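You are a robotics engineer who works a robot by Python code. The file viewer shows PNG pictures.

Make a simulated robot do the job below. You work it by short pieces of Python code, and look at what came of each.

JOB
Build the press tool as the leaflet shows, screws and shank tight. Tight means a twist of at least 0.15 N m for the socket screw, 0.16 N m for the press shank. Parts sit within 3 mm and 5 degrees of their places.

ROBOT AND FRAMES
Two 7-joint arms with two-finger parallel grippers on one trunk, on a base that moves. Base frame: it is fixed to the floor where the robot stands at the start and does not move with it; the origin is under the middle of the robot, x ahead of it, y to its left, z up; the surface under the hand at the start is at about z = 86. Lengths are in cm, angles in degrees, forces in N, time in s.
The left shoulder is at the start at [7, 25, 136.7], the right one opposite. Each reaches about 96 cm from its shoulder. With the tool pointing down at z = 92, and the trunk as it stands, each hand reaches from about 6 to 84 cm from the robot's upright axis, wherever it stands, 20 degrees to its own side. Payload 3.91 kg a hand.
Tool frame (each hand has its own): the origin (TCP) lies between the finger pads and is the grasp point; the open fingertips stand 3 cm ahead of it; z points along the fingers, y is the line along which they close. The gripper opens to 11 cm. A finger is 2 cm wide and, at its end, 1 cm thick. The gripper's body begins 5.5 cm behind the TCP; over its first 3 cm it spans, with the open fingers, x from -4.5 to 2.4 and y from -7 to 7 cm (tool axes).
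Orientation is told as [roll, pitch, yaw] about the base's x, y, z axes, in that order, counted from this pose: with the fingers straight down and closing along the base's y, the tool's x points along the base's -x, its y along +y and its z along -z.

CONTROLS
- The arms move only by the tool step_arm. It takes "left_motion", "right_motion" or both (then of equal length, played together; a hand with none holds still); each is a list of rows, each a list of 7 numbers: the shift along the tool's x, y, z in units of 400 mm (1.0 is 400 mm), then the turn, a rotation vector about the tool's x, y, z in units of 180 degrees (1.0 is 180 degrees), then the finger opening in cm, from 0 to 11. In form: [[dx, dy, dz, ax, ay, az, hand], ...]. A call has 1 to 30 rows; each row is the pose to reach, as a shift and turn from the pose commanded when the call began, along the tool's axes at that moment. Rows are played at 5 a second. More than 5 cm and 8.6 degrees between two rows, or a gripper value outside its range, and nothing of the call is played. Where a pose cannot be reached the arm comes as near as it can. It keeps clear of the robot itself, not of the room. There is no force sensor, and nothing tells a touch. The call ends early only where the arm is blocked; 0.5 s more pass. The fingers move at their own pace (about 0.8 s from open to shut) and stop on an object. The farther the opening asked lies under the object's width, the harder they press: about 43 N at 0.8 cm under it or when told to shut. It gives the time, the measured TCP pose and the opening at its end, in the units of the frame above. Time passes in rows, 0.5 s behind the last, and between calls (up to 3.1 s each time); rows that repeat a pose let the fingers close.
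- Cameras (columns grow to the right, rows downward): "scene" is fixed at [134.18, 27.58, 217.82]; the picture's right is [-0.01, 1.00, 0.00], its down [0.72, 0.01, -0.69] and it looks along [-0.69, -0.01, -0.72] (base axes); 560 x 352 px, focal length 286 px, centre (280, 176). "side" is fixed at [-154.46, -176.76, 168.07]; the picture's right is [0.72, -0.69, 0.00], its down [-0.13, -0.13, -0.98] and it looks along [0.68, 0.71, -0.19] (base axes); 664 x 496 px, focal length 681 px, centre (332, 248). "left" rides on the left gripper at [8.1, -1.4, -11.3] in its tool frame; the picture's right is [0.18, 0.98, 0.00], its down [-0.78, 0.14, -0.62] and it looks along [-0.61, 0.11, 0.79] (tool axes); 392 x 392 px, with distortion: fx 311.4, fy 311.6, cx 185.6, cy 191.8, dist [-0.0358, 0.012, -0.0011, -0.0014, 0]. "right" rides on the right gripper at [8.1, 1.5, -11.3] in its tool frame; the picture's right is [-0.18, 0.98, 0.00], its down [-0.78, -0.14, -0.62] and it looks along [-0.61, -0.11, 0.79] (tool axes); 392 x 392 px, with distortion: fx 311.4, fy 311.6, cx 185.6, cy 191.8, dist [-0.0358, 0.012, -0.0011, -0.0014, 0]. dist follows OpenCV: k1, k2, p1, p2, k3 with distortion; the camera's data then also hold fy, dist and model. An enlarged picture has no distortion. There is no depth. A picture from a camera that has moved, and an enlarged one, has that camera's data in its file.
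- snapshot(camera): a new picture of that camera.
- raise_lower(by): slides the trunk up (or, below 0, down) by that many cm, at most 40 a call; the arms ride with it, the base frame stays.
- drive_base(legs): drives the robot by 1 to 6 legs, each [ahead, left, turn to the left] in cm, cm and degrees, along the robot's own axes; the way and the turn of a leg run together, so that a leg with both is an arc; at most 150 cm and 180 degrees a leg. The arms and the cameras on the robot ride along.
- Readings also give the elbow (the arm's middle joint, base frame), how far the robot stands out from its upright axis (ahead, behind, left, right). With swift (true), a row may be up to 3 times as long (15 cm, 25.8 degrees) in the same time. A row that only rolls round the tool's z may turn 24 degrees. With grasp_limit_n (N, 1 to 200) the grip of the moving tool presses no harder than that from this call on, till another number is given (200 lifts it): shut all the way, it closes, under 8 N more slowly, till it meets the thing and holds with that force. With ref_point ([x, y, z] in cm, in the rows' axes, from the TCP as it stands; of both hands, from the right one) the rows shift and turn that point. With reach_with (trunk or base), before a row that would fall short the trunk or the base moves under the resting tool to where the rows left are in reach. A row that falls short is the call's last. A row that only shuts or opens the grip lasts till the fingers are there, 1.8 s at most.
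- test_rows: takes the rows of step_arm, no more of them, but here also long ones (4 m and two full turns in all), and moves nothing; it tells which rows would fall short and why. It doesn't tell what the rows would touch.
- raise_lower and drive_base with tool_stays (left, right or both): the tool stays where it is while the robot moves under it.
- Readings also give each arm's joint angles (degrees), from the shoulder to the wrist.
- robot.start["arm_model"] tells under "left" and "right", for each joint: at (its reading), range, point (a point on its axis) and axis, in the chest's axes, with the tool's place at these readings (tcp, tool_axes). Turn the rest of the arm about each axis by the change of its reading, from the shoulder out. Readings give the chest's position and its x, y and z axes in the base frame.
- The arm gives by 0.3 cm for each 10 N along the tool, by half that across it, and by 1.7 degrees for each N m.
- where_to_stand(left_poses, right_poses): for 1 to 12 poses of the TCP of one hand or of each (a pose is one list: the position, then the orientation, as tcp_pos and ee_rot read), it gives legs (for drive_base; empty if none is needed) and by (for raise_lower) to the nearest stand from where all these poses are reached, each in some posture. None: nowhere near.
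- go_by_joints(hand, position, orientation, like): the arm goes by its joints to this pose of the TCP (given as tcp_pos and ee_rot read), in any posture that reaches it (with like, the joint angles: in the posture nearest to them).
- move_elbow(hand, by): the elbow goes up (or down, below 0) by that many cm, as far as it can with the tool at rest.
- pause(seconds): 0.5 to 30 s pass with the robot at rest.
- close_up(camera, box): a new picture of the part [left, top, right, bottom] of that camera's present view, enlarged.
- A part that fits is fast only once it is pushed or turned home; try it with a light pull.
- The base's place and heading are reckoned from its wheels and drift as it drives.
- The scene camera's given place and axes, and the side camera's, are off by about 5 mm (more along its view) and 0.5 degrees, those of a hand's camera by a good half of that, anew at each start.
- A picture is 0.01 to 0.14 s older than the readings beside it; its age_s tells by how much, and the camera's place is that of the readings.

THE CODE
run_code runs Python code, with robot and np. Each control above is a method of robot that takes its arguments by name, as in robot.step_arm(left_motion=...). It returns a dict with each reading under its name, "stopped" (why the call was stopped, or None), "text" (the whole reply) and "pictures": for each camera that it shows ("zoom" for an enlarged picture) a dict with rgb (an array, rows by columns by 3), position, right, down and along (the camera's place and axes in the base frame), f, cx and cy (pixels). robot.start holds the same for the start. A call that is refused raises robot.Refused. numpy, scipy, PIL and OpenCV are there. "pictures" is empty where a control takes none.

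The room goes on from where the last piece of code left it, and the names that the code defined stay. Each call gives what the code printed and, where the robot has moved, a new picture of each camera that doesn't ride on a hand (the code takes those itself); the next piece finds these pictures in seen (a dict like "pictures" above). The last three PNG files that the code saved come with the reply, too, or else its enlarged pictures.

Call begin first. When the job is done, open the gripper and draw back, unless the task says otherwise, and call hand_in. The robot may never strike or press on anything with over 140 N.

Request:
begin()

```text
The code runs in /workdir/runs/start0.
clock: 0.0
left_tcp_pos: [65.42, 22.46, 99.93]
left_ee_rot: [0.1, 0.1, 0.1]
left_grip_width: 10.99
left_joint angles: [34.1, -6.6, 4.5, 82.1, -8.9, -115.5, -3.8]
left_elbow: [31.0, 20.55, 104.93]
right_tcp_pos: [54.43, -26.16, 116.68]
right_ee_rot: [0.1, 0.1, 0.1]
right_grip_width: 11.02
right_joint angles: [57.9, 46.0, -49.3, 111.1, -105.8, 112.1, -126.0]
right_elbow: [31.87, -52.73, 122.3]
trunk travel left (down, up): [-80.2, 13.8]
robot x, y, heading: [0.07, 0.25, -0.0]
stands out: [70.1, 29.0, 31.5, 61.4]
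chest position: [0.47, -0.21, 136.78]
chest axes: [[1.0, 0.0, -0.004], [0.0, 1.0, 0.0009], [0.004, -0.0009, 1.0]]
at 0 s; pictures: scene, side
```

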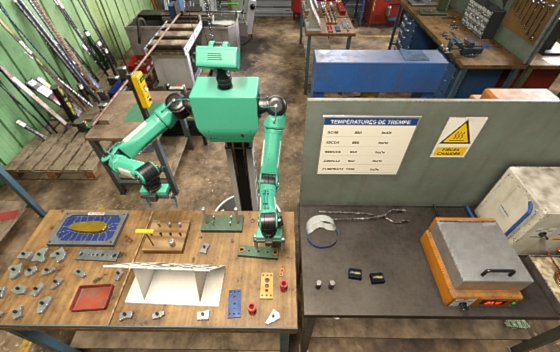

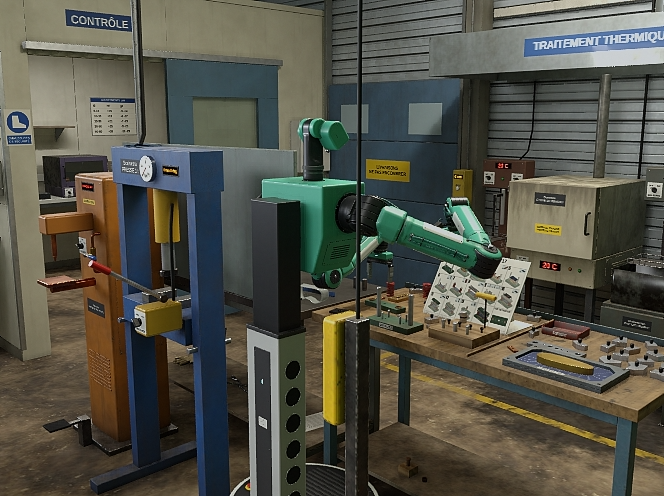

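```python
import numpy as np, cv2, json
from PIL import Image
print(robot.start.keys())
print(json.dumps(robot.start['arm_model'],default=str)[:3000])
def save(p,name):
    Image.fromarray(p['rgb']).save(name)
r=robot.close_up(camera='scene',box=[120,190,300,335]); save(r['pictures']['zoom'],'a.png'); print(r['text'])
r=robot.close_up(camera='scene',box=[0,190,180,335]); save(r['pictures']['zoom'],'b.png')
r=robot.close_up(camera='side',box=[410,250,530,350]); save(r['pictures']['zoom'],'c.png')
```

```text
dict_keys(['stopped', 'text', 'clock', 'left_tcp_pos', 'left_ee_rot', 'left_grip_width', 'left_joint angles', 'left_elbow', 'right_tcp_pos', 'right_ee_rot', 'right_grip_width', 'right_joint angles', 'right_elbow', 'trunk travel left (down, up)', 'robot x, y, heading', 'stands out', 'chest position', 'chest axes', 'pictures', 'arm_model'])
{"left": {"at": [34.09, -6.65, 4.45, 82.13, -8.87, -115.54, -3.83], "range": [[-66.0, 170.0], [-23.0, 147.0], [-147.0, 147.0], [2.0, 144.0], [-164.0, 164.0], [-115.0, 115.0], [-172.0, 172.0]], "point": [[6.46, 17.57, 0.04], [6.46, 25.13, 0.04], [13.18, 23.73, -9.81], [30.52, 20.62, -31.67], [42.02, 21.09, -28.27], [64.6, 22.62, -17.27], [64.64, 22.62, -22.77]], "axis": [[0.0, -1.0, 0.0009], [0.8259, 0.0005, 0.5638], [-0.56, 0.1165, 0.8203], [-0.0009, -0.9902, 0.14], [-0.8974, -0.0609, -0.437], [0.0671, -0.9977, 0.0013], [-0.0067, 0.0009, 1.0]], "slides": [false, false, false, false, false, false, false], "tcp": [64.73, 22.61, -36.27], "tool_axes": [[-1.0, -0.0004, -0.0067], [-0.0004, 1.0, -0.0009], [0.0067, -0.0009, -1.0]]}, "right": {"at": [57.9, 46.04, -49.25, 111.1, -105.79, 112.14, -125.98], "range": [[-66.0, 170.0], [-23.0, 147.0], [-147.0, 147.0], [2.0, 144.0], [-164.0, 164.0], [-115.0, 115.0], [-172.0, 172.0]], "point": [[6.46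, -17.31, 0.08], [6.46, -24.87, 0.08], [13.53, -33.52, -4.31], [31.65, -52.63, -14.02], [39.74, -44.71, -10.02], [53.37, -25.84, -0.46], [53.4, -25.84, -5.96]], "axis": [[0.0, -1.0, 0.0009], [-0.528, -0.0008, -0.8492], [0.5895, -0.7202, -0.3659], [0.001, -0.4522, 0.8919], [0.5414, 0.7501, 0.3797], [-0.8093, 0.5873, -0.0063], [0.007, -0.0012, -1.0]], "slides": [false, false, false, false, false, false, false], "tcp": [53.5, -25.86, -19.46], "tool_axes": [[-1.0, -0.0002, -0.007], [-0.0002, 1.0, -0.0012], [0.007, -0.0012, -1.0]]}}
2.43 times; it has an f, cx and cy of its own
at 0 s; pictures: a.png, b.png, c.png
```

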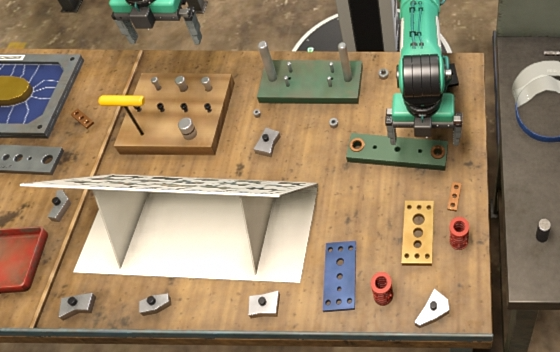

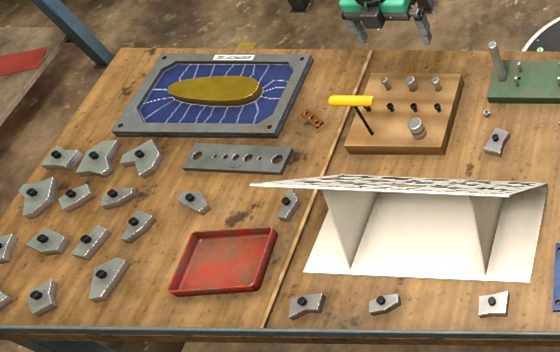

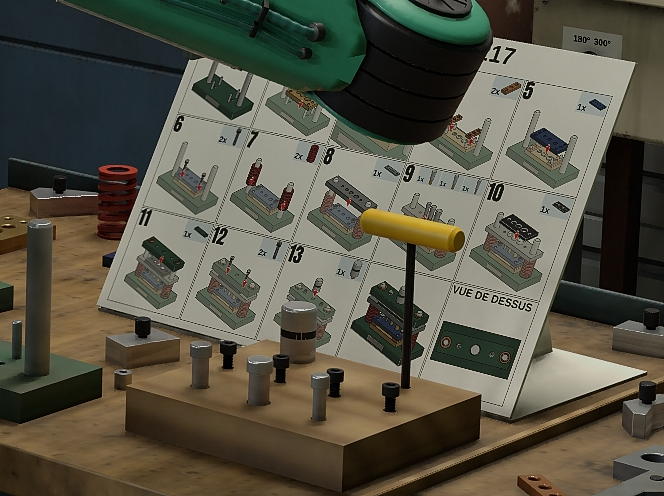

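```python
from scipy.spatial.transform import Rotation as Rot
R0=np.diag([-1.,1,-1])
def rpy2R(rpy): return Rot.from_euler('xyz',rpy,degrees=True).as_matrix()@R0
def R2rpy(R): return Rot.from_matrix(R@R0).as_euler('xyz',degrees=True)
def ray(p,u,v):
    if 'dist' in p and p['dist'] is not None:
        K=np.array([[p['f'],0,p['cx']],[0,p.get('fy',p['f']),p['cy']],[0,0,1]])
        x,y=cv2.undistortPoints(np.array([[[u,v]]],float),K,np.array(p['dist'],float))[0,0]
    else:
        x=(u-p['cx'])/p['f']; y=(v-p['cy'])/p.get('fy',p['f'])
    d=np.array(p['right'])*x+np.array(p['down'])*y+np.array(p['along'])
    return np.array(p['position'],float),d/np.linalg.norm(d)
def onz(p,u,v,z):
    o,d=ray(p,u,v); return o+d*(z-o[2])/d[2]
def proj(p,X):
    X=np.atleast_2d(np.array(X,float))-np.array(p['position'])
    c=np.stack([X@np.array(p['right']),X@np.array(p['down']),X@np.array(p['along'])],1)
    K=np.array([[p['f'],0,p['cx']],[0,p.get('fy',p['f']),p['cy']],[0,0,1]])
    d=np.array(p['dist'],float) if p.get('dist') is not None else np.zeros(5)
    return cv2.projectPoints(c,np.zeros(3),np.zeros(3),K,d)[0][:,0]
sc=robot.start['pictures']['scene']
print({k:v for k,v in sc.items() if k!='rgb'})
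for n,(u,v) in dict(base=(222,222),top=(258,253),leafL=(127,268),leafR=(222,268),gold=(266,286),blue=(235,303),block=(165,238),strip=(98,256),front=(200,211)).items():
    print(n,onz(sc,u,v,86).round(1))
r=robot.snapshot(camera='left'); pl=r['pictures']['left']; save(pl,'a.png'); print(r['text']); print({k:v for k,v in pl.items() if k!='rgb'})
r=robot.snapshot(camera='right'); pr=r['pictures']['right']; save(pr,'b.png')
```

```text
{'position': array([134.18,  27.58, 217.82]), 'right': array([-0.014 ,  0.9999,  0.    ]), 'down': array([ 0.7226,  0.0101, -0.6912]), 'along': array([-0.6911, -0.0097, -0.7227]), 'f': 285.5, 'cx': 280.0, 'cy': 176.0, 'age_s': 0.044}
base [43.8 -5.8 86. ]
top [62.4 15.4 86. ]
leafL [ 71.3 -48.   86. ]
leafR [70.7 -1.6 86. ]
gold [79.3 20.3 86. ]
blue [87.2  6.7 86. ]
block [ 54.4 -34.4  86. ]
strip [ 65.2 -65.1  86. ]
front [ 36.5 -19.5  86. ]
taken
{'position': array([ 57.42,  20.9 , 111.19]), 'right': array([-1.770e-01,  9.842e-01,  6.000e-04]), 'down': array([0.7768, 0.1392, 0.6142]), 'along': array([ 0.6043,  0.1092, -0.7892]), 'f': 311.4, 'cx': 185.6, 'cy': 191.8, 'fy': 311.6, 'dist': array([-0.0358,  0.012 , -0.0011, -0.0014,  0.    ]), 'model': 'radial', 'age_s': 0.038}
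at 0 s; pictures: a.png, b.png
```

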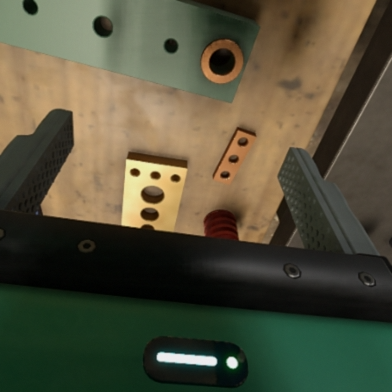

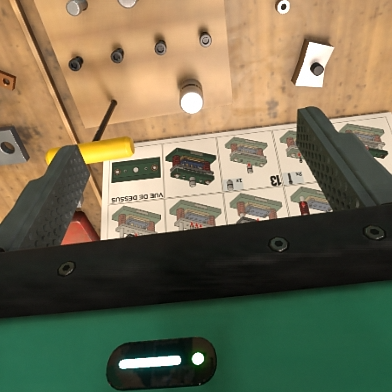

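```python
S={'last':robot.start}
def upd(r):
    if 'left_tcp_pos' in r: S['last']=r
    return r
def pose(h):
    r=S['last']; return np.array(r[h+'_tcp_pos'],float), rpy2R(r[h+'_ee_rot'])
CMD={h:pose(h) for h in ('left','right')}
GR={'left':11.,'right':11.}
def sync(h): CMD[h]=pose(h)
def mkrows(h,wps,step=3.0,astep=7.5,hold=0,start=None):
    p0,Rr=CMD[h] if start is None else start
    rows=[];pp,Rp=p0,Rr; poses=[]
    for (p,R,g) in wps:
        p=np.array(p,float)
        rv=Rot.from_matrix(Rp.T@R).as_rotvec()
        n=max(1,int(np.ceil(np.linalg.norm(p-pp)/step-1e-6)),int(np.ceil(np.degrees(np.linalg.norm(rv))/astep-1e-6)))
        for i in range(1,n+1):
            poses.append((pp+(p-pp)*i/n, Rp@Rot.from_rotvec(rv*i/n).as_matrix(), g))
        pp,Rp=p,R
    poses+= [poses[-1]]*hold
    return poses
def torows(poses,base):
    p0,Rr=base
    return [[*map(float,Rr.T@(p-p0)/40),*map(float,Rot.from_matrix(Rr.T@R).as_rotvec()/np.pi),float(g)] for p,R,g in poses]
def show(h):
    r=S['last']; print(h,'pos',r[h+'_tcp_pos'],'rot',r[h+'_ee_rot'],'grip',r[h+'_grip_width'],'J',r[h+'_joint angles'],'t',r['clock'])
def play(h,poses,quiet=False,**kw):
    r=None
    for i in range(0,len(poses),20):
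        ch=poses[i:i+20]
        r=upd(robot.step_arm(**{h+'_motion':torows(ch,CMD[h])},**kw))
        GR[h]=ch[-1][2]
        if r['stopped']:
            print('STOPPED',r['stopped']); print(r['text']); sync(h); break
        CMD[h]=(ch[-1][0],ch[-1][1])
    if not quiet: show(h)
    return r
def go(h,p=None,rpy=None,g=None,R=None,step=3.0,astep=7.5,hold=0,quiet=False,**kw):
    if p is None: p=CMD[h][0]
    if R is None: R=CMD[h][1] if rpy is None else rpy2R(rpy)
    if g is None: g=GR[h]
    return play(h,mkrows(h,[(p,R,g)],step,astep,hold),quiet=quiet,**kw)
def test(h,p,rpy):
    r=robot.test_rows(**{h+'_motion':torows([(np.array(p,float),rpy2R(rpy),GR[h])],CMD[h])}); return r['text']
def snap(h,name=None,box=None,flip=True):
    r=robot.snapshot(camera=h) if box is None else robot.close_up(camera=h,box=box)
    p=list(r['pictures'].values())[0]
    if name:
        im=p['rgb']
        if flip and h in('left','right'): im=im[::-1,::-1]
        Image.fromarray(np.ascontiguousarray(im)).save(name)
    return p
print(test('right',[56,-26,117],[0,-40,0]))
```

```text
every row is in reach
at 0 s; pictures: scene, side
```

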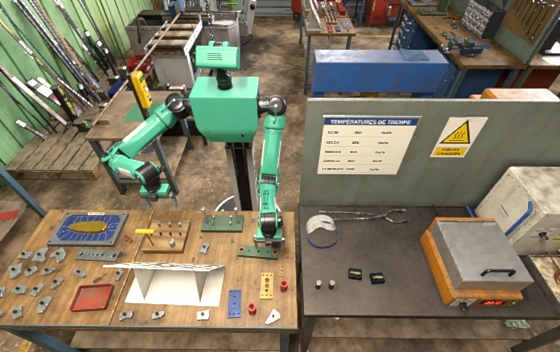

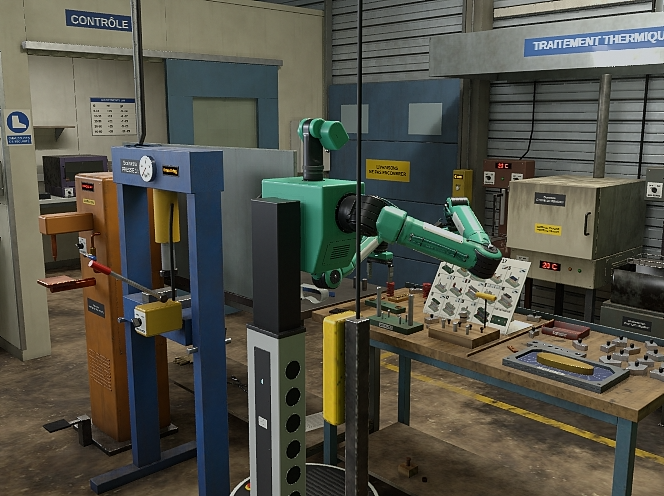

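```python
go('right',[54,-26,116],[0,-40,0])
p=snap('right','a.png')
p=snap('right','b.png',box=[60,0,320,260]); print(p['rgb'].shape)
```

```text
right pos [53.87, -25.86, 116.15] rot [0.2, -40.3, -0.4] grip 11.02 J [52.6, 59.0, -57.8, 132.9, -141.1, 84.6, -114.8] t 2.5
(392, 392, 3)
at 2 s; pictures: scene, side, a.png, b.png
```

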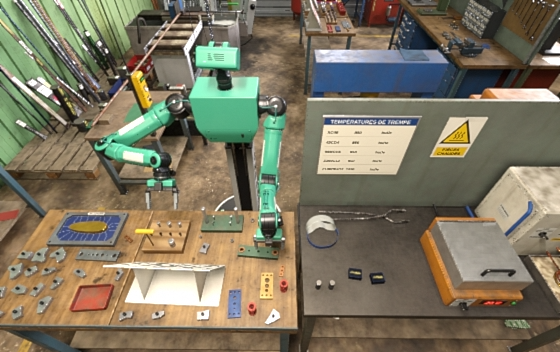

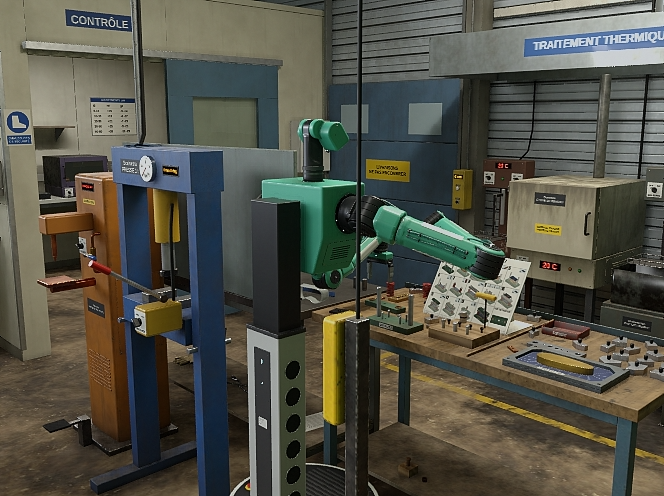

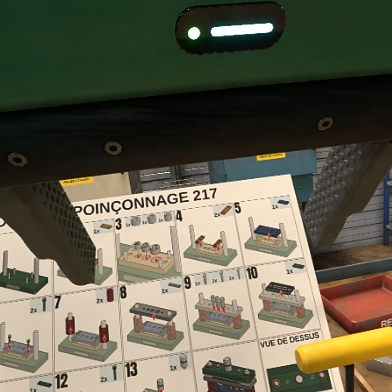

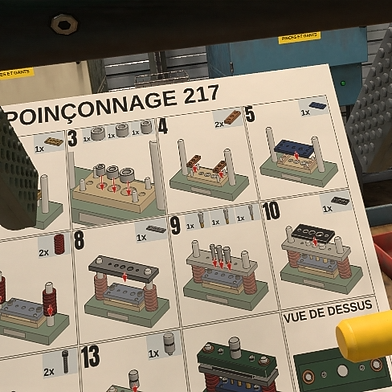

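```python
go('right',[52,-17,116],[0,-32,0])
p=snap('right','a.png')
```

```text
right pos [51.82, -16.76, 116.07] rot [-0.3, -32.1, 0.0] grip 11.02 J [57.8, 42.9, -61.7, 131.3, -137.1, 100.9, -108.2] t 3.8
at 4 s; pictures: scene, side, a.png
```

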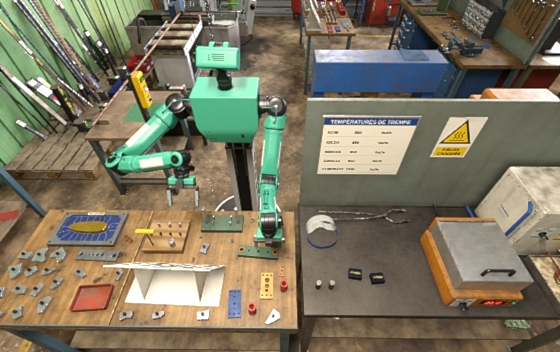

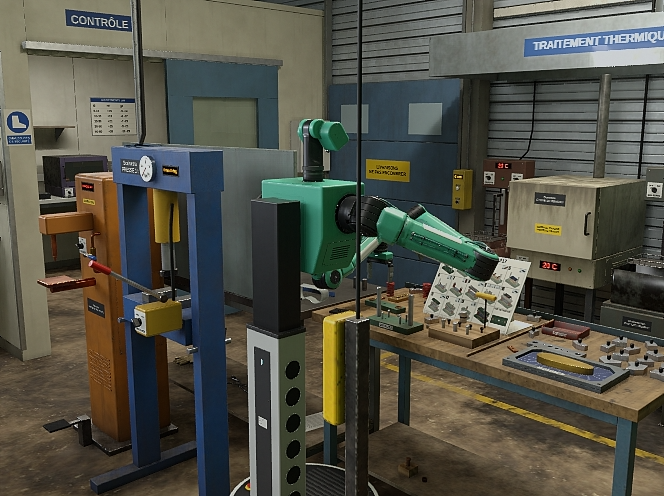

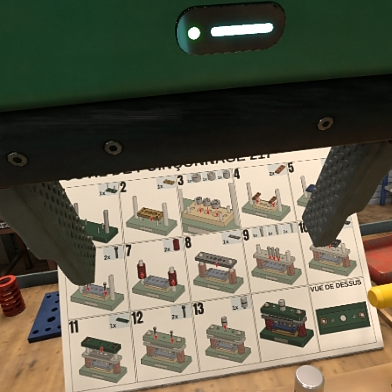

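```python
def zf(h,cx,cy,s):
    # zoom at flipped coords
    u,v=391-cx,391-cy
    l=int(np.clip(round(u-s/2),0,392-s)); t=int(np.clip(round(v-s/2),0,392-s))
    return snap(h,box=[l,t,l+s,t+s])
def mosaic(ps,name,cols=3,scale=1.0,flip=True):
    ims=[(p['rgb'][::-1,::-1] if flip else p['rgb']) if isinstance(p,dict) else p for p in ps]
    while len(ims)%cols: ims.append(np.zeros_like(ims[0]))
    M=np.vstack([np.hstack(ims[i:i+cols]) for i in range(0,len(ims),cols)])
    if scale!=1: M=cv2.resize(M,None,fx=scale,fy=scale,interpolation=cv2.INTER_CUBIC)
    Image.fromarray(np.ascontiguousarray(M)).save(name)
mosaic([zf('right',*c,72) for c in [(150,208),(208,203),(263,198),(155,272)]],'a.png',2,1.4)
mosaic([zf('right',*c,72) for c in [(215,263),(275,258),(97,282),(335,310)]],'b.png',2,1.4)
mosaic([zf('right',*c,80) for c in [(100,352),(163,343),(225,332),(285,322)]],'c.png',2,1.4)
```

```text
at 4 s; pictures: a.png, b.png, c.png
```

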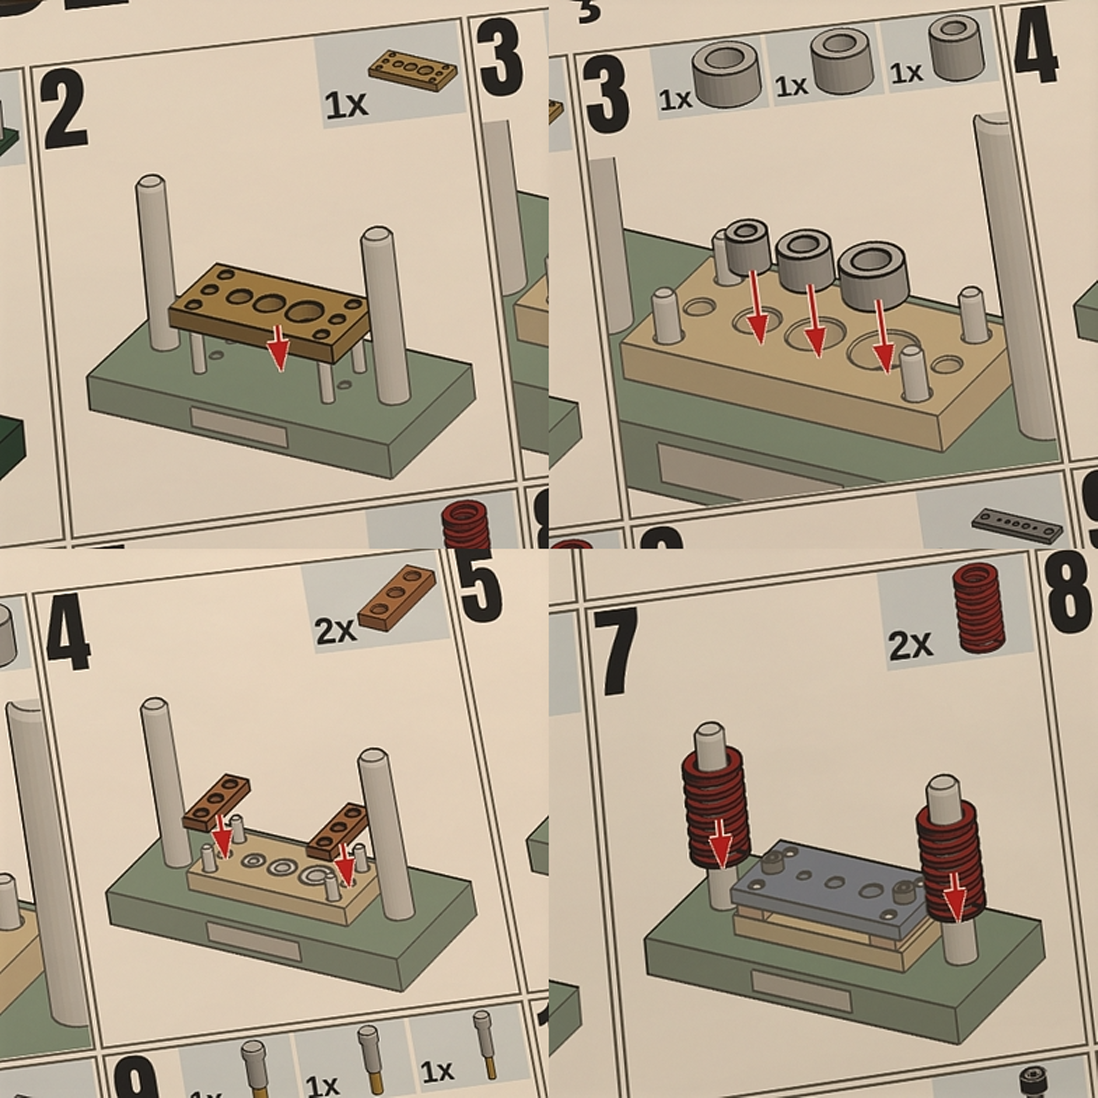

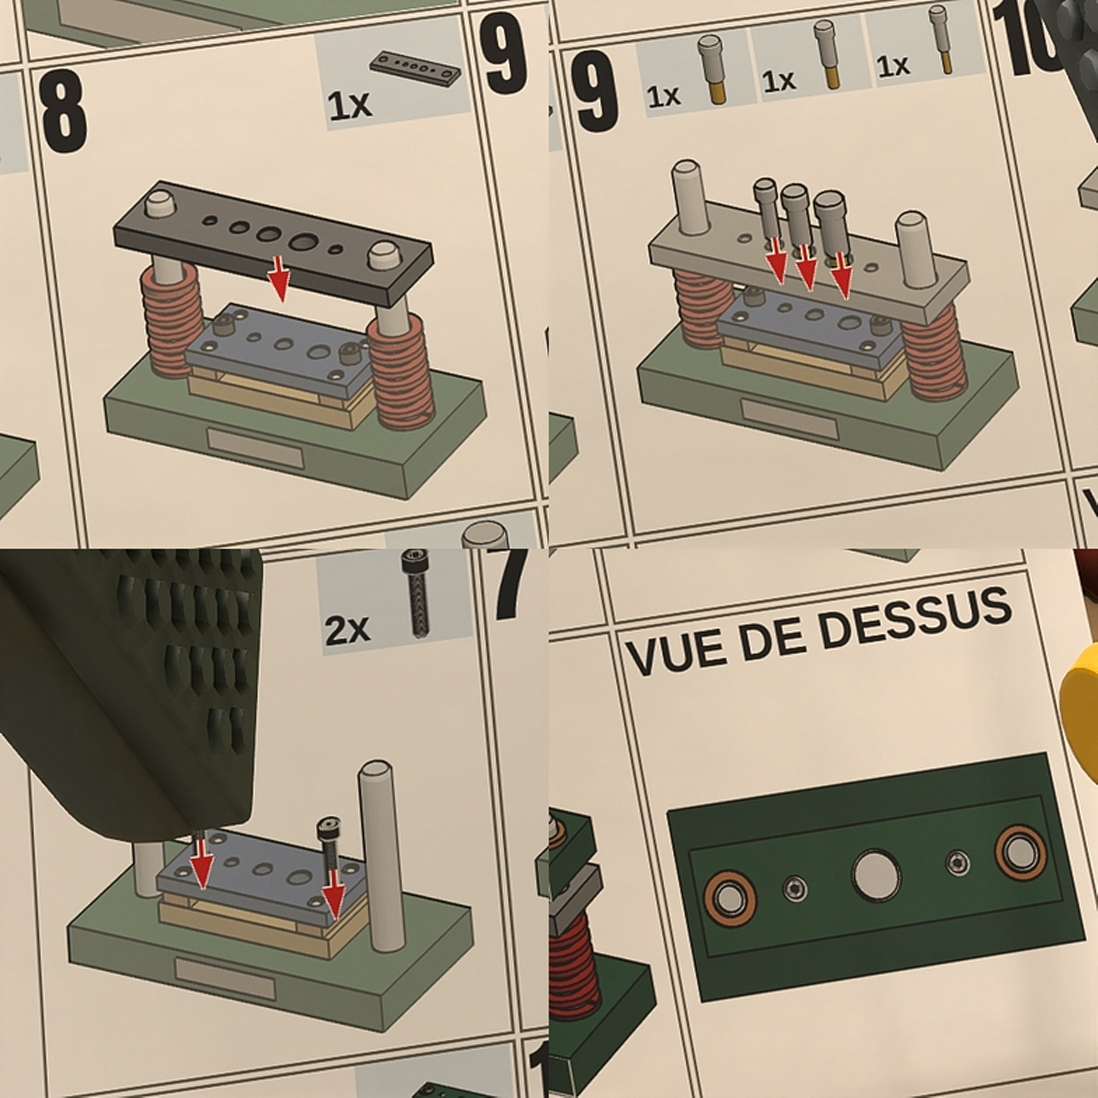

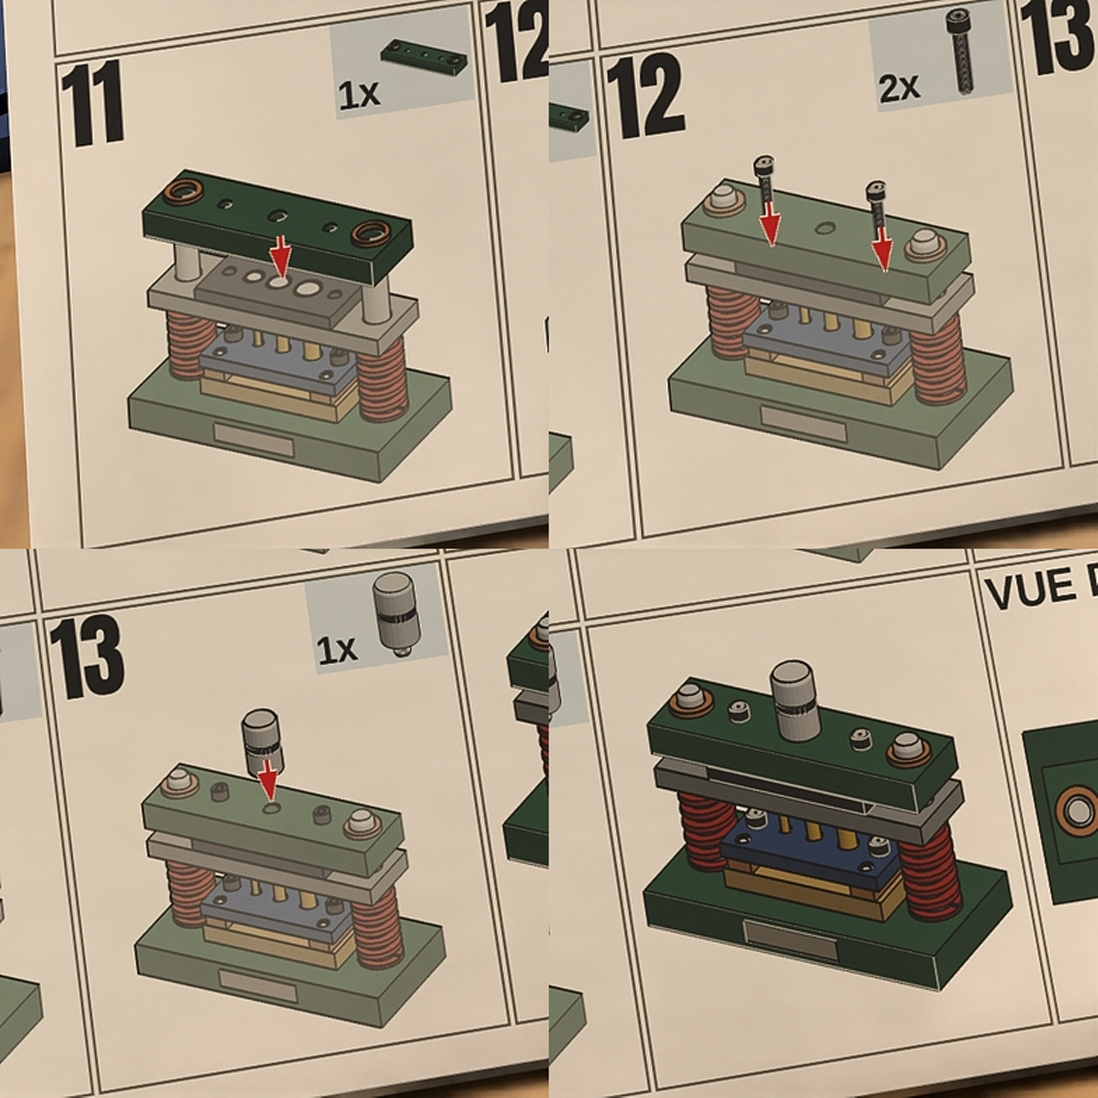

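```python
go('right',[52,-25,116],[0,-37,0])
p=snap('right','a.png')
A=[zf('right',*c,80) for c in [(263,228),(283,290)]]
go('right',[52,-9,116],[0,-37,0])
p=snap('right','b.png')
A+=[zf('right',*c,80) for c in [(150,240),(155,300)]]
mosaic(A,'c.png',2,1.4)
```

```text
right pos [51.81, -24.92, 116.14] rot [0.1, -36.9, -0.2] grip 11.02 J [53.7, 58.1, -58.5, 134.8, -138.0, 88.4, -113.2] t 4.8
right pos [52.09, -8.87, 116.02] rot [0.0, -36.9, -0.2] grip 11.02 J [68.9, 33.0, -77.2, 128.4, -141.2, 100.6, -95.3] t 7.1
at 7 s; pictures: scene, side, a.png, b.png, c.png
```

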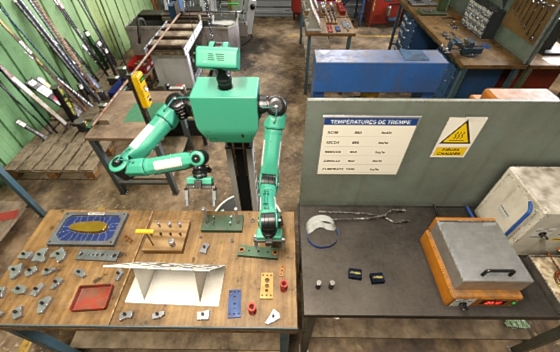

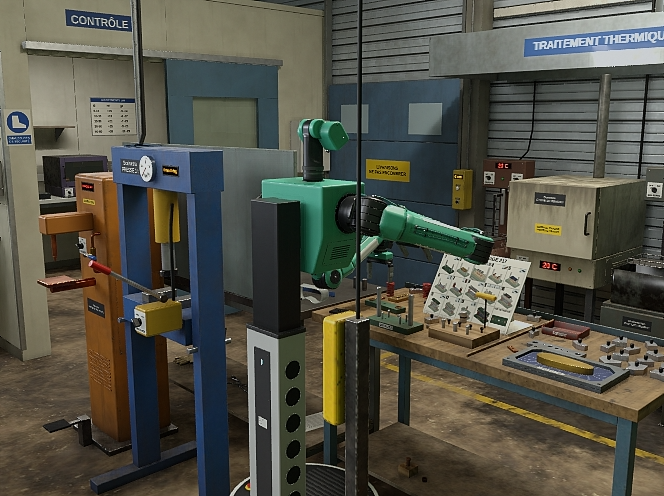

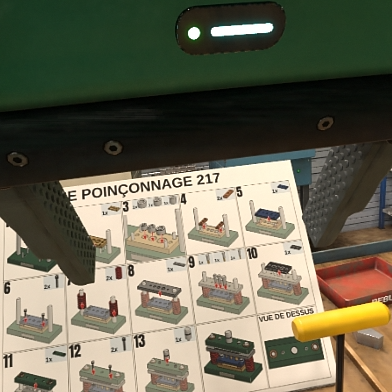

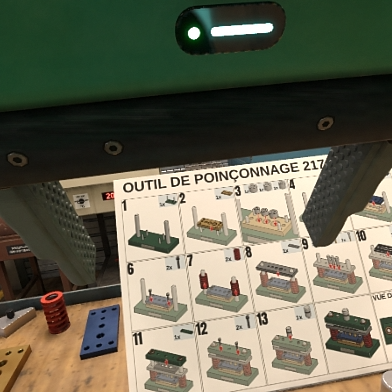

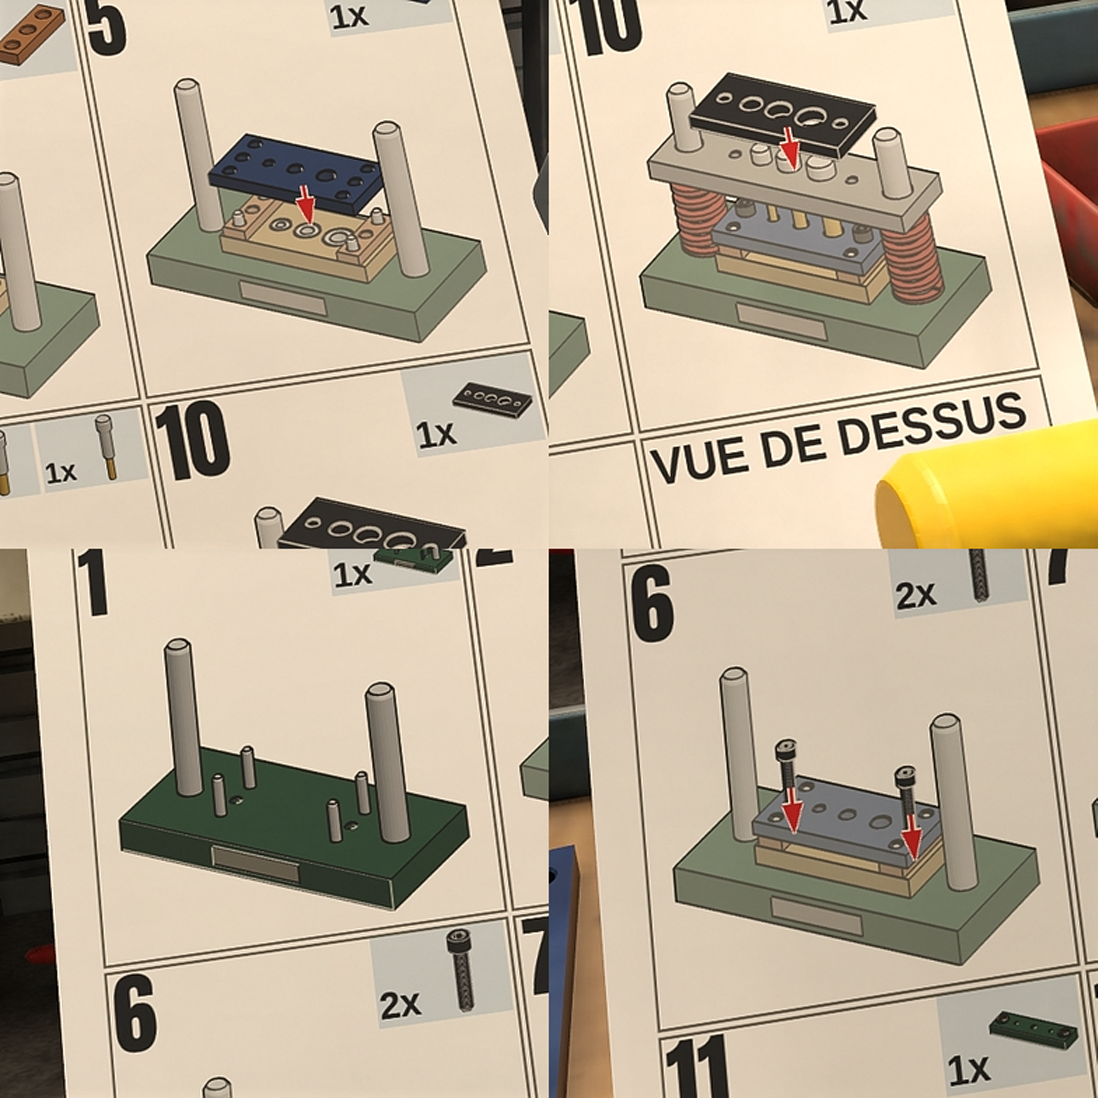

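```python
go('right',[38,-10,116],[0,0,0])
P1=snap('right','a.png')
go('left',[58,20,114],[0,0,0])
P2=snap('left','b.png')
mosaic([P1,P2],'c.png',2,1.6)
```

```text
right pos [37.88, -9.71, 116.21] rot [0.1, -0.2, -0.1] grip 11.02 J [76.7, 34.7, -79.3, 133.9, -96.3, 99.7, -82.4] t 8.6
left pos [64.76, 22.17, 101.26] rot [0.0, 0.1, 0.1] grip 10.99 J [35.2, -15.0, 13.9, 84.8, -22.4, -115.6, -13.3] t 10.0
at 10 s; pictures: scene, side, a.png, b.png, c.png
```

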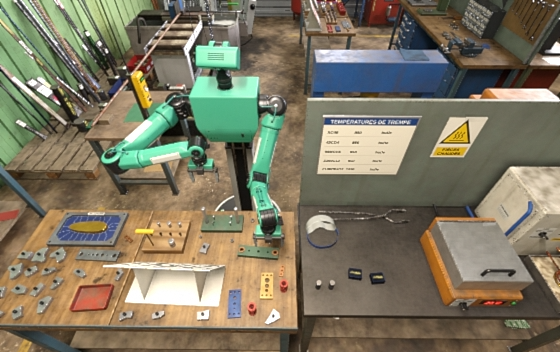

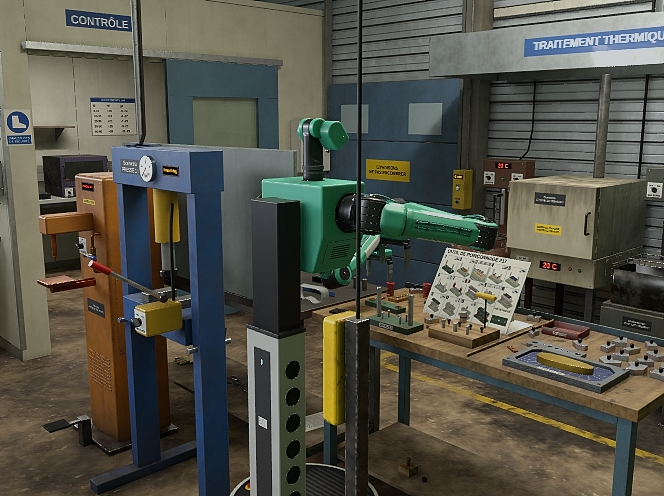

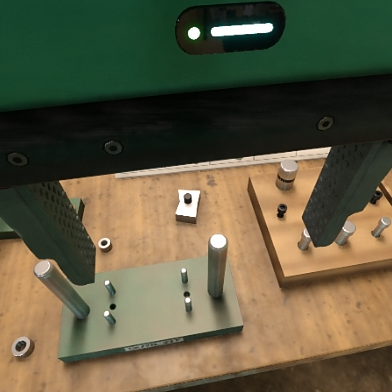

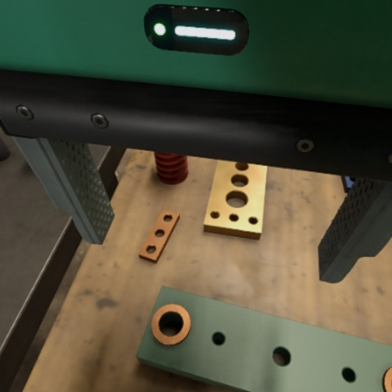

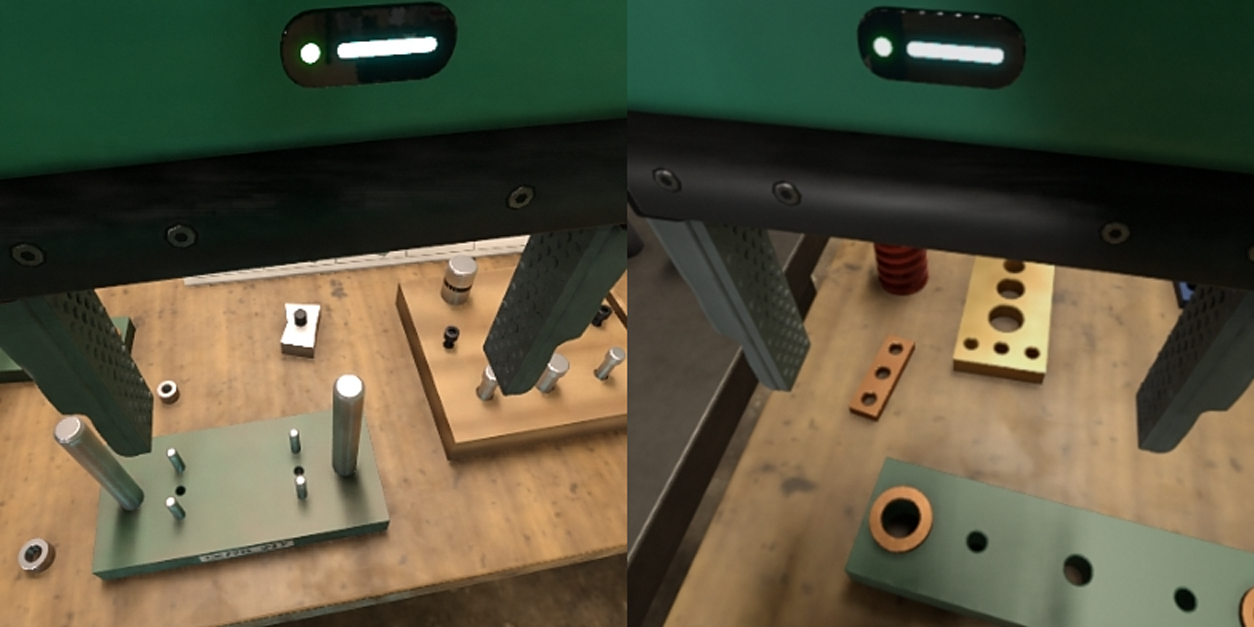

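```python
print(S['last']['text'])
sync('left')
AM=robot.start['arm_model']
def fk_chest(h,q,all_=False):
    m=AM[h]; R=np.eye(3); t=np.zeros(3); pts=[]
    for i in range(7):
        a=np.array(m['axis'][i]);a=a/np.linalg.norm(a); c=np.array(m['point'][i])
        pts.append(R@c+t)
        Ri=Rot.from_rotvec(a*np.radians(q[i]-m['at'][i])).as_matrix()
        t=t+R@(c-Ri@c); R=R@Ri
    p=R@np.array(m['tcp'])+t; RR=R@np.array(m['tool_axes']).T
    return (p,RR,np.array(pts)) if all_ else (p,RR)
def chest():
    r=S['last']; return np.array(r['chest position']),np.array(r['chest axes']).T
def fk(h,q,ch=None):
    c,C=ch or chest(); p,R=fk_chest(h,q); return c+C@p,C@R
for h in('left','right'):
    p,R=fk(h,S['last'][h+'_joint angles']); print(p,R2rpy(R),S['last'][h+'_tcp_pos'])
from scipy.optimize import least_squares
def ik(h,p,R,q0,ch=None,w=0.02):
    rg=np.array(AM[h]['range']); mid=rg.mean(1); half=(rg[:,1]-rg[:,0])/2
    def f(q):
        pp,RR=fk(h,q,ch)
        return np.r_[(pp-p)*3,np.degrees(Rot.from_matrix(RR.T@R).as_rotvec())*2,w*20*((q-mid)/half)**3]
    s=least_squares(f,np.clip(q0,rg[:,0]+1,rg[:,1]-1),bounds=(rg[:,0],rg[:,1]))
    return s.x,np.linalg.norm(s.fun[:6])
rng=np.random.default_rng(0)
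def iks(h,p,rpy,n=12,ch=None):
    rg=np.array(AM[h]['range']); out=[]
    for i in range(n):
        q,e=ik(h,np.array(p,float),rpy2R(rpy),rng.uniform(rg[:,0],rg[:,1])*0.7,ch)
        if e<0.3 and not any(np.abs(q-o).max()<8 for o in out): out.append(q)
    return out
c,C=chest()
for dz in (0,10):
  for q in iks('left',[55,20,110],[0,0,0],ch=(c+[0,0,dz],C)): print(dz,q.round(0),(c+C@fk_chest('left',q,True)[2][3]+[0,0,dz]).round(0))
```

```text
clock: 10.0
left_tcp_pos: [64.76, 22.17, 101.26]
left_ee_rot: [0.0, 0.1, 0.1]
left_grip_width: 10.99
left_joint angles: [35.2, -15.0, 13.9, 84.8, -22.4, -115.6, -13.3]
left_elbow: [30.84, 15.36, 106.13]
left hand out of reach, approached as far as the arm can: row 1 (row 1: the arm would meet the robot's body; short by 1.2 cm and 0.0 degrees)
right_tcp_pos: [37.88, -9.82, 116.09]
right_ee_rot: [0.1, -0.2, 0.0]
right_grip_width: 11.02
right_joint angles: [76.6, 34.8, -79.4, 133.8, -96.4, 99.7, -82.5]
right_elbow: [40.09, -46.07, 129.52]
left joints allow a turn about the tool's z of: [160.0, 0.0]
trunk travel left (down, up): [-80.2, 13.8]
robot x, y, heading: [0.07, 0.25, -0.0]
stands out: [69.8, 29.0, 32.2, 53.7]
chest position: [0.58, -0.16, 136.65]
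chest axes: [[1.0, 0.0, -0.0038], [0.0, 1.0, 0.0006], [0.0038, -0.0006, 1.0]]
[ 64.41787988  22.19962252 101.56887999] [-0.01302082 -0.21093566  0.02052457] [64.76, 22.17, 101.26]
[ 37.51758325  -9.80516598 116.14758513] [-0.05556213 -0.38658322 -0.08905228] [37.88, -9.82, 116.09]
0 [ 86.  45. -97. 107.  85. -82.  63.] [ 37.  52. 134.]
0 [  89.   45. -100.  107.  -94.   80. -117.] [ 37.  52. 136.]
10 [ 72.  43. -93. 103.  73. -78.  61.] [ 36.  51. 137.]
10 [  77.   43.  -99.  103. -104.   75. -117.] [ 37.  51. 139.]
at 10 s; pictures: none, as the robot has not moved
```

```python
def play(h,poses,quiet=False,**kw):
    r=None
    for i in range(0,len(poses),20):
        ch=poses[i:i+20]
        r=upd(robot.step_arm(**{h+'_motion':torows(ch,CMD[h])},**kw))
        GR[h]=ch[-1][2]
        if r['stopped'] or 'out of reach' in r['text'] or 'short' in r['text'] or 'block' in r['text']:
            print('STOPPED',r['stopped']); print(r['text']); sync(h); S['bad']=True
            raise RuntimeError('move fell short')
        CMD[h]=(ch[-1][0],ch[-1][1])
    if not quiet: show(h)
    return r
def gj(h,p,rpy,like=None):
    kw={} if like is None else {'like':[float(x) for x in like]}
    r=upd(robot.go_by_joints(hand=h,position=[float(x) for x in p],orientation=[float(x) for x in rpy],**kw))
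    if r['stopped']: print(r['text'])
    sync(h); show(h); return r
r=upd(robot.raise_lower(by=10)); print(r['text']); sync('left'); sync('right')
go('right',[42,-35,122],[0,0,0])
gj('left',[58,20,116],[0,0,0],like=[72,43,-93,103,73,-78,61])
P1=snap('right');P2=snap('left')
mosaic([P2,P1],'c.png',2,1.6)
```

```text
clock: 11.8
left_tcp_pos: [64.63, 22.21, 111.17]
left_ee_rot: [0.1, 0.2, 0.1]
left_grip_width: 10.99
left_joint angles: [35.2, -15.3, 14.2, 85.0, -22.9, -115.8, -13.7]
left_elbow: [31.12, 15.04, 116.13]
right_tcp_pos: [38.02, -9.85, 126.02]
right_ee_rot: [0.1, -0.1, -0.1]
right_grip_width: 11.02
right_joint angles: [77.4, 34.8, -79.6, 133.9, -95.8, 99.4, -82.3]
right_elbow: [40.33, -46.07, 139.35]
trunk travel left (down, up): [-90.2, 3.8]
robot x, y, heading: [0.07, 0.25, -0.0]
stands out: [69.9, 29.0, 32.2, 53.6]
chest position: [0.57, -0.01, 146.47]
chest axes: [[1.0, 0.0, -0.0041], [0.0, 1.0, 0.0007], [0.0041, -0.0007, 1.0]]
right pos [41.81, -35.09, 122.24] rot [-0.2, -0.1, -0.1] grip 11.02 J [69.7, 76.2, -77.5, 130.2, -98.8, 87.6, -126.4] t 14.5
clock: 16.9
left_tcp_pos: [67.24, 9.37, 129.54]
left_ee_rot: [-14.4, -25.9, -0.1]
left_grip_width: 10.99
left_joint angles: [51.1, 16.7, -34.1, 99.7, 40.4, -101.2, 41.1]
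left_elbow: [37.64, 35.35, 123.74]
right_tcp_pos: [41.86, -35.05, 122.24]
right_ee_rot: [-0.2, -0.1, 0.0]
right_grip_width: 11.02
right_joint angles: [69.7, 76.1, -77.5, 130.2, -98.7, 87.7, -126.3]
right_elbow: [17.91, -63.68, 143.23]
trunk travel left (down, up): [-90.2, 3.8]
robot x, y, heading: [0.07, 0.26, -0.0]
stands out: [70.0, 29.0, 43.0, 71.1]
chest position: [0.54, -0.27, 146.74]
chest axes: [[1.0, 0.0002, -0.0036], [-0.0002, 1.0, 0.0018], [0.0036, -0.0018, 1.0]]
stopped (left hand): the arm was blocked; the commanded pose is now the measured one
left pos [67.24, 9.37, 129.54] rot [-14.4, -25.9, -0.1] grip 10.99 J [51.1, 16.7, -34.1, 99.7, 40.4, -101.2, 41.1] t 16.9
at 17 s; pictures: scene, side, c.png
```

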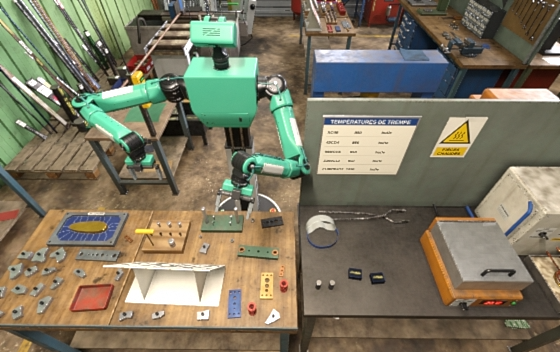

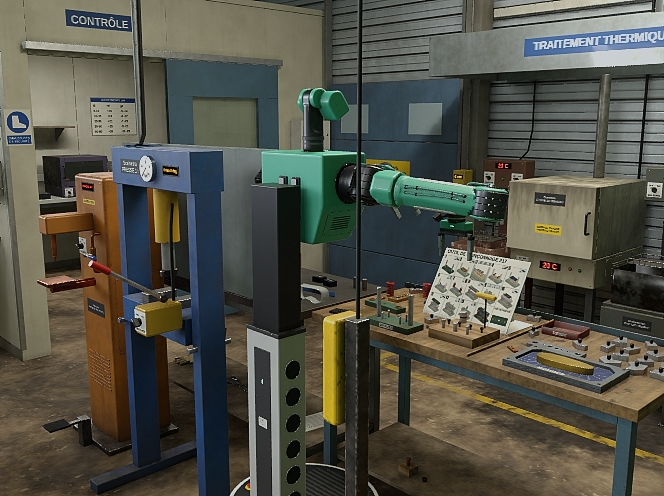

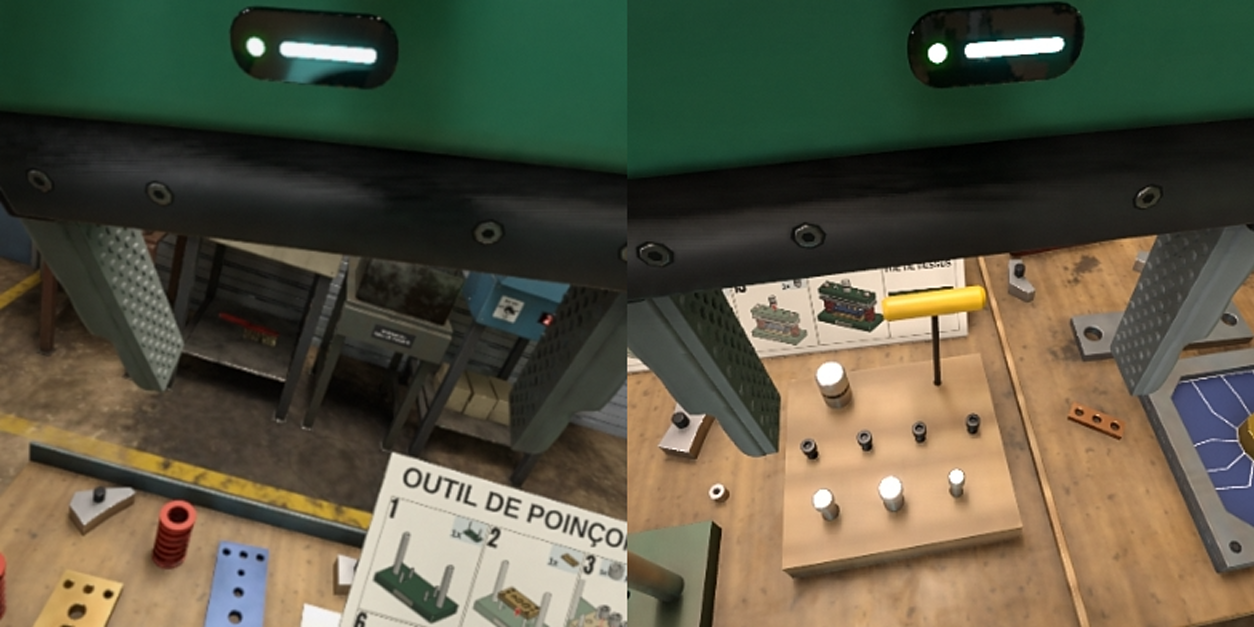

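```python
r=upd(robot.drive_base(legs=[[0,-25,0]])); print(r['text']); sync('left'); sync('right')
sc=snap('scene'); 
z=snap('scene',box=[270,85,390,215]); save(z,'a.png')
z=snap('side',box=[150,120,330,340]); save(z,'b.png')
for uv in [(303,207),(300,211),(296,211),(297,328)]: print(uv,onz(sc,*uv,86).round(1))
```

```text
clock: 18.6
left_tcp_pos: [67.29, -15.79, 129.49]
left_ee_rot: [-13.9, -25.9, -0.3]
left_grip_width: 10.99
left_joint angles: [51.1, 16.8, -33.9, 99.7, 40.5, -101.1, 40.9]
left_elbow: [38.07, 10.77, 123.42]
right_tcp_pos: [41.93, -60.28, 122.08]
right_ee_rot: [-0.1, -0.1, -0.2]
right_grip_width: 11.02
right_joint angles: [69.8, 75.8, -77.4, 130.4, -98.7, 88.0, -125.8]
right_elbow: [18.06, -88.09, 143.06]
trunk travel left (down, up): [-90.2, 3.8]
robot x, y, heading: [0.1, -24.9, -0.1]
stands out: [70.1, 29.0, 42.7, 71.6]
chest position: [0.56, -25.67, 146.76]
chest axes: [[1.0, -0.0011, -0.0035], [0.0011, 1.0, 0.0057], [0.0035, -0.0057, 1.0]]
(303, 207) [32.8 39.5 86. ]
(300, 211) [35.7 37.6 86. ]
(296, 211) [35.7 35.3 86. ]
(297, 328) [97.  34.3 86. ]
at 19 s; pictures: scene, side, a.png, b.png
```

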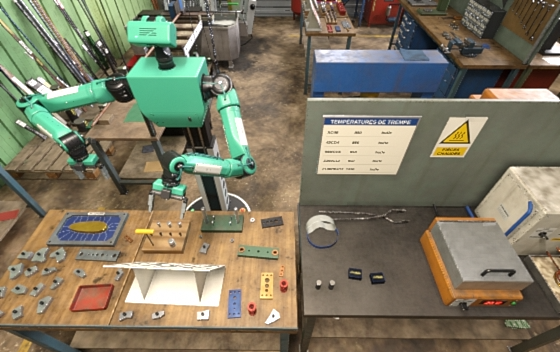

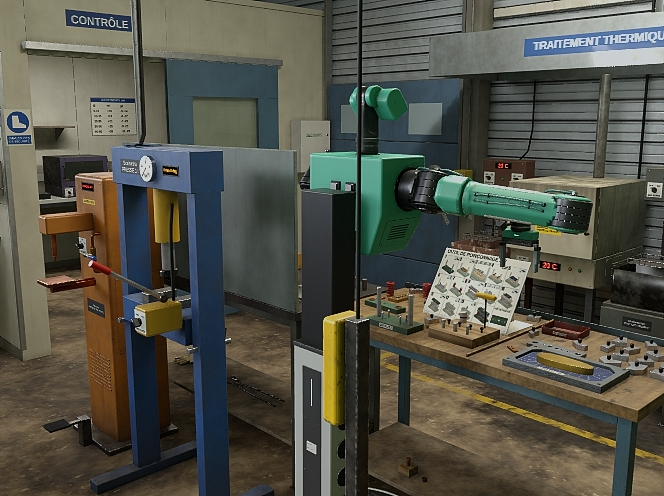

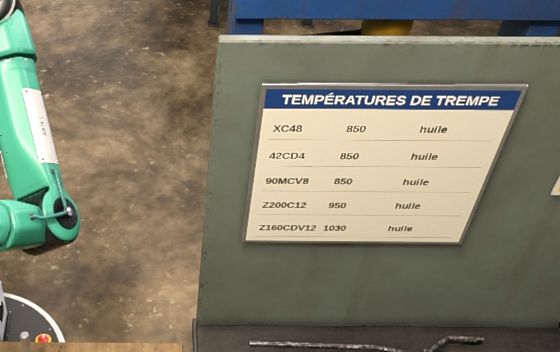

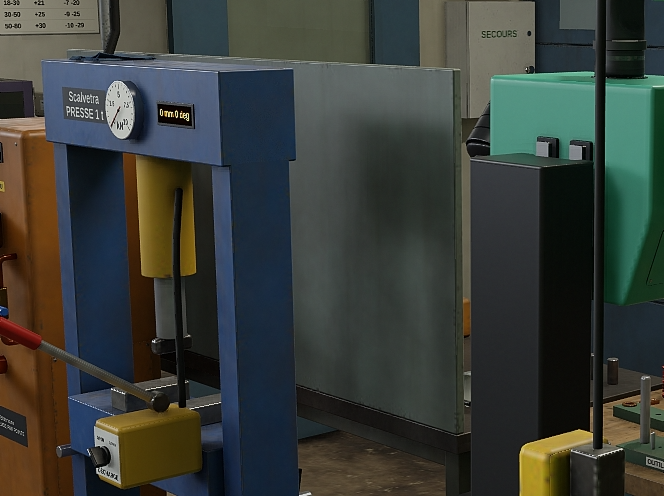

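```python
print(robot.where_to_stand(left_poses=[[87,7,89,0,0,90],[89,15,92,0,0,0],[80,27,92,0,0,0],[44,23,89,0,0,90],[44,-6,105,0,0,90]],right_poses=[[65,-65,89,0,0,90],[44,-6,105,0,0,0],[54,-34,95,0,0,0]])['text'])
print(robot.where_to_stand(left_poses=[[79,20,89,0,0,0]])['text'])
go('left',[55,-5,122],[0,0,0])
print(S['last']['text'])
```

```text
legs: [[7.5, 7.5, 0.0], [0.0, 0.0, -15.0]]
by: -40.0
legs: [[7.5, 7.5, 0.0], [0.0, 0.0, -15.0]]
by: -30.0
left pos [54.91, -4.84, 121.94] rot [-0.3, 0.0, -0.3] grip 10.99 J [61.0, 41.9, -60.9, 109.1, 72.3, -104.1, 59.3] t 20.4
clock: 20.4
left_tcp_pos: [54.91, -4.84, 121.94]
left_ee_rot: [-0.3, 0.0, -0.3]
left_grip_width: 10.99
left_joint angles: [61.0, 41.9, -60.9, 109.1, 72.3, -104.1, 59.3]
left_elbow: [34.43, 25.43, 132.49]
right_tcp_pos: [41.84, -60.01, 122.14]
right_ee_rot: [-0.2, -0.1, -0.1]
right_grip_width: 11.02
right_joint angles: [69.8, 76.2, -77.4, 130.1, -98.6, 87.7, -126.5]
right_elbow: [17.7, -88.39, 143.0]
left joints allow a turn about the tool's z of: [230.0, -110.0]
trunk travel left (down, up): [-90.2, 3.8]
robot x, y, heading: [0.09, -24.9, -0.1]
stands out: [60.3, 29.0, 58.5, 71.0]
chest position: [0.43, -24.88, 146.63]
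chest axes: [[1.0, -0.001, -0.0033], [0.001, 1.0, 0.0008], [0.0033, -0.0008, 1.0]]
at 20 s; pictures: scene, side
```

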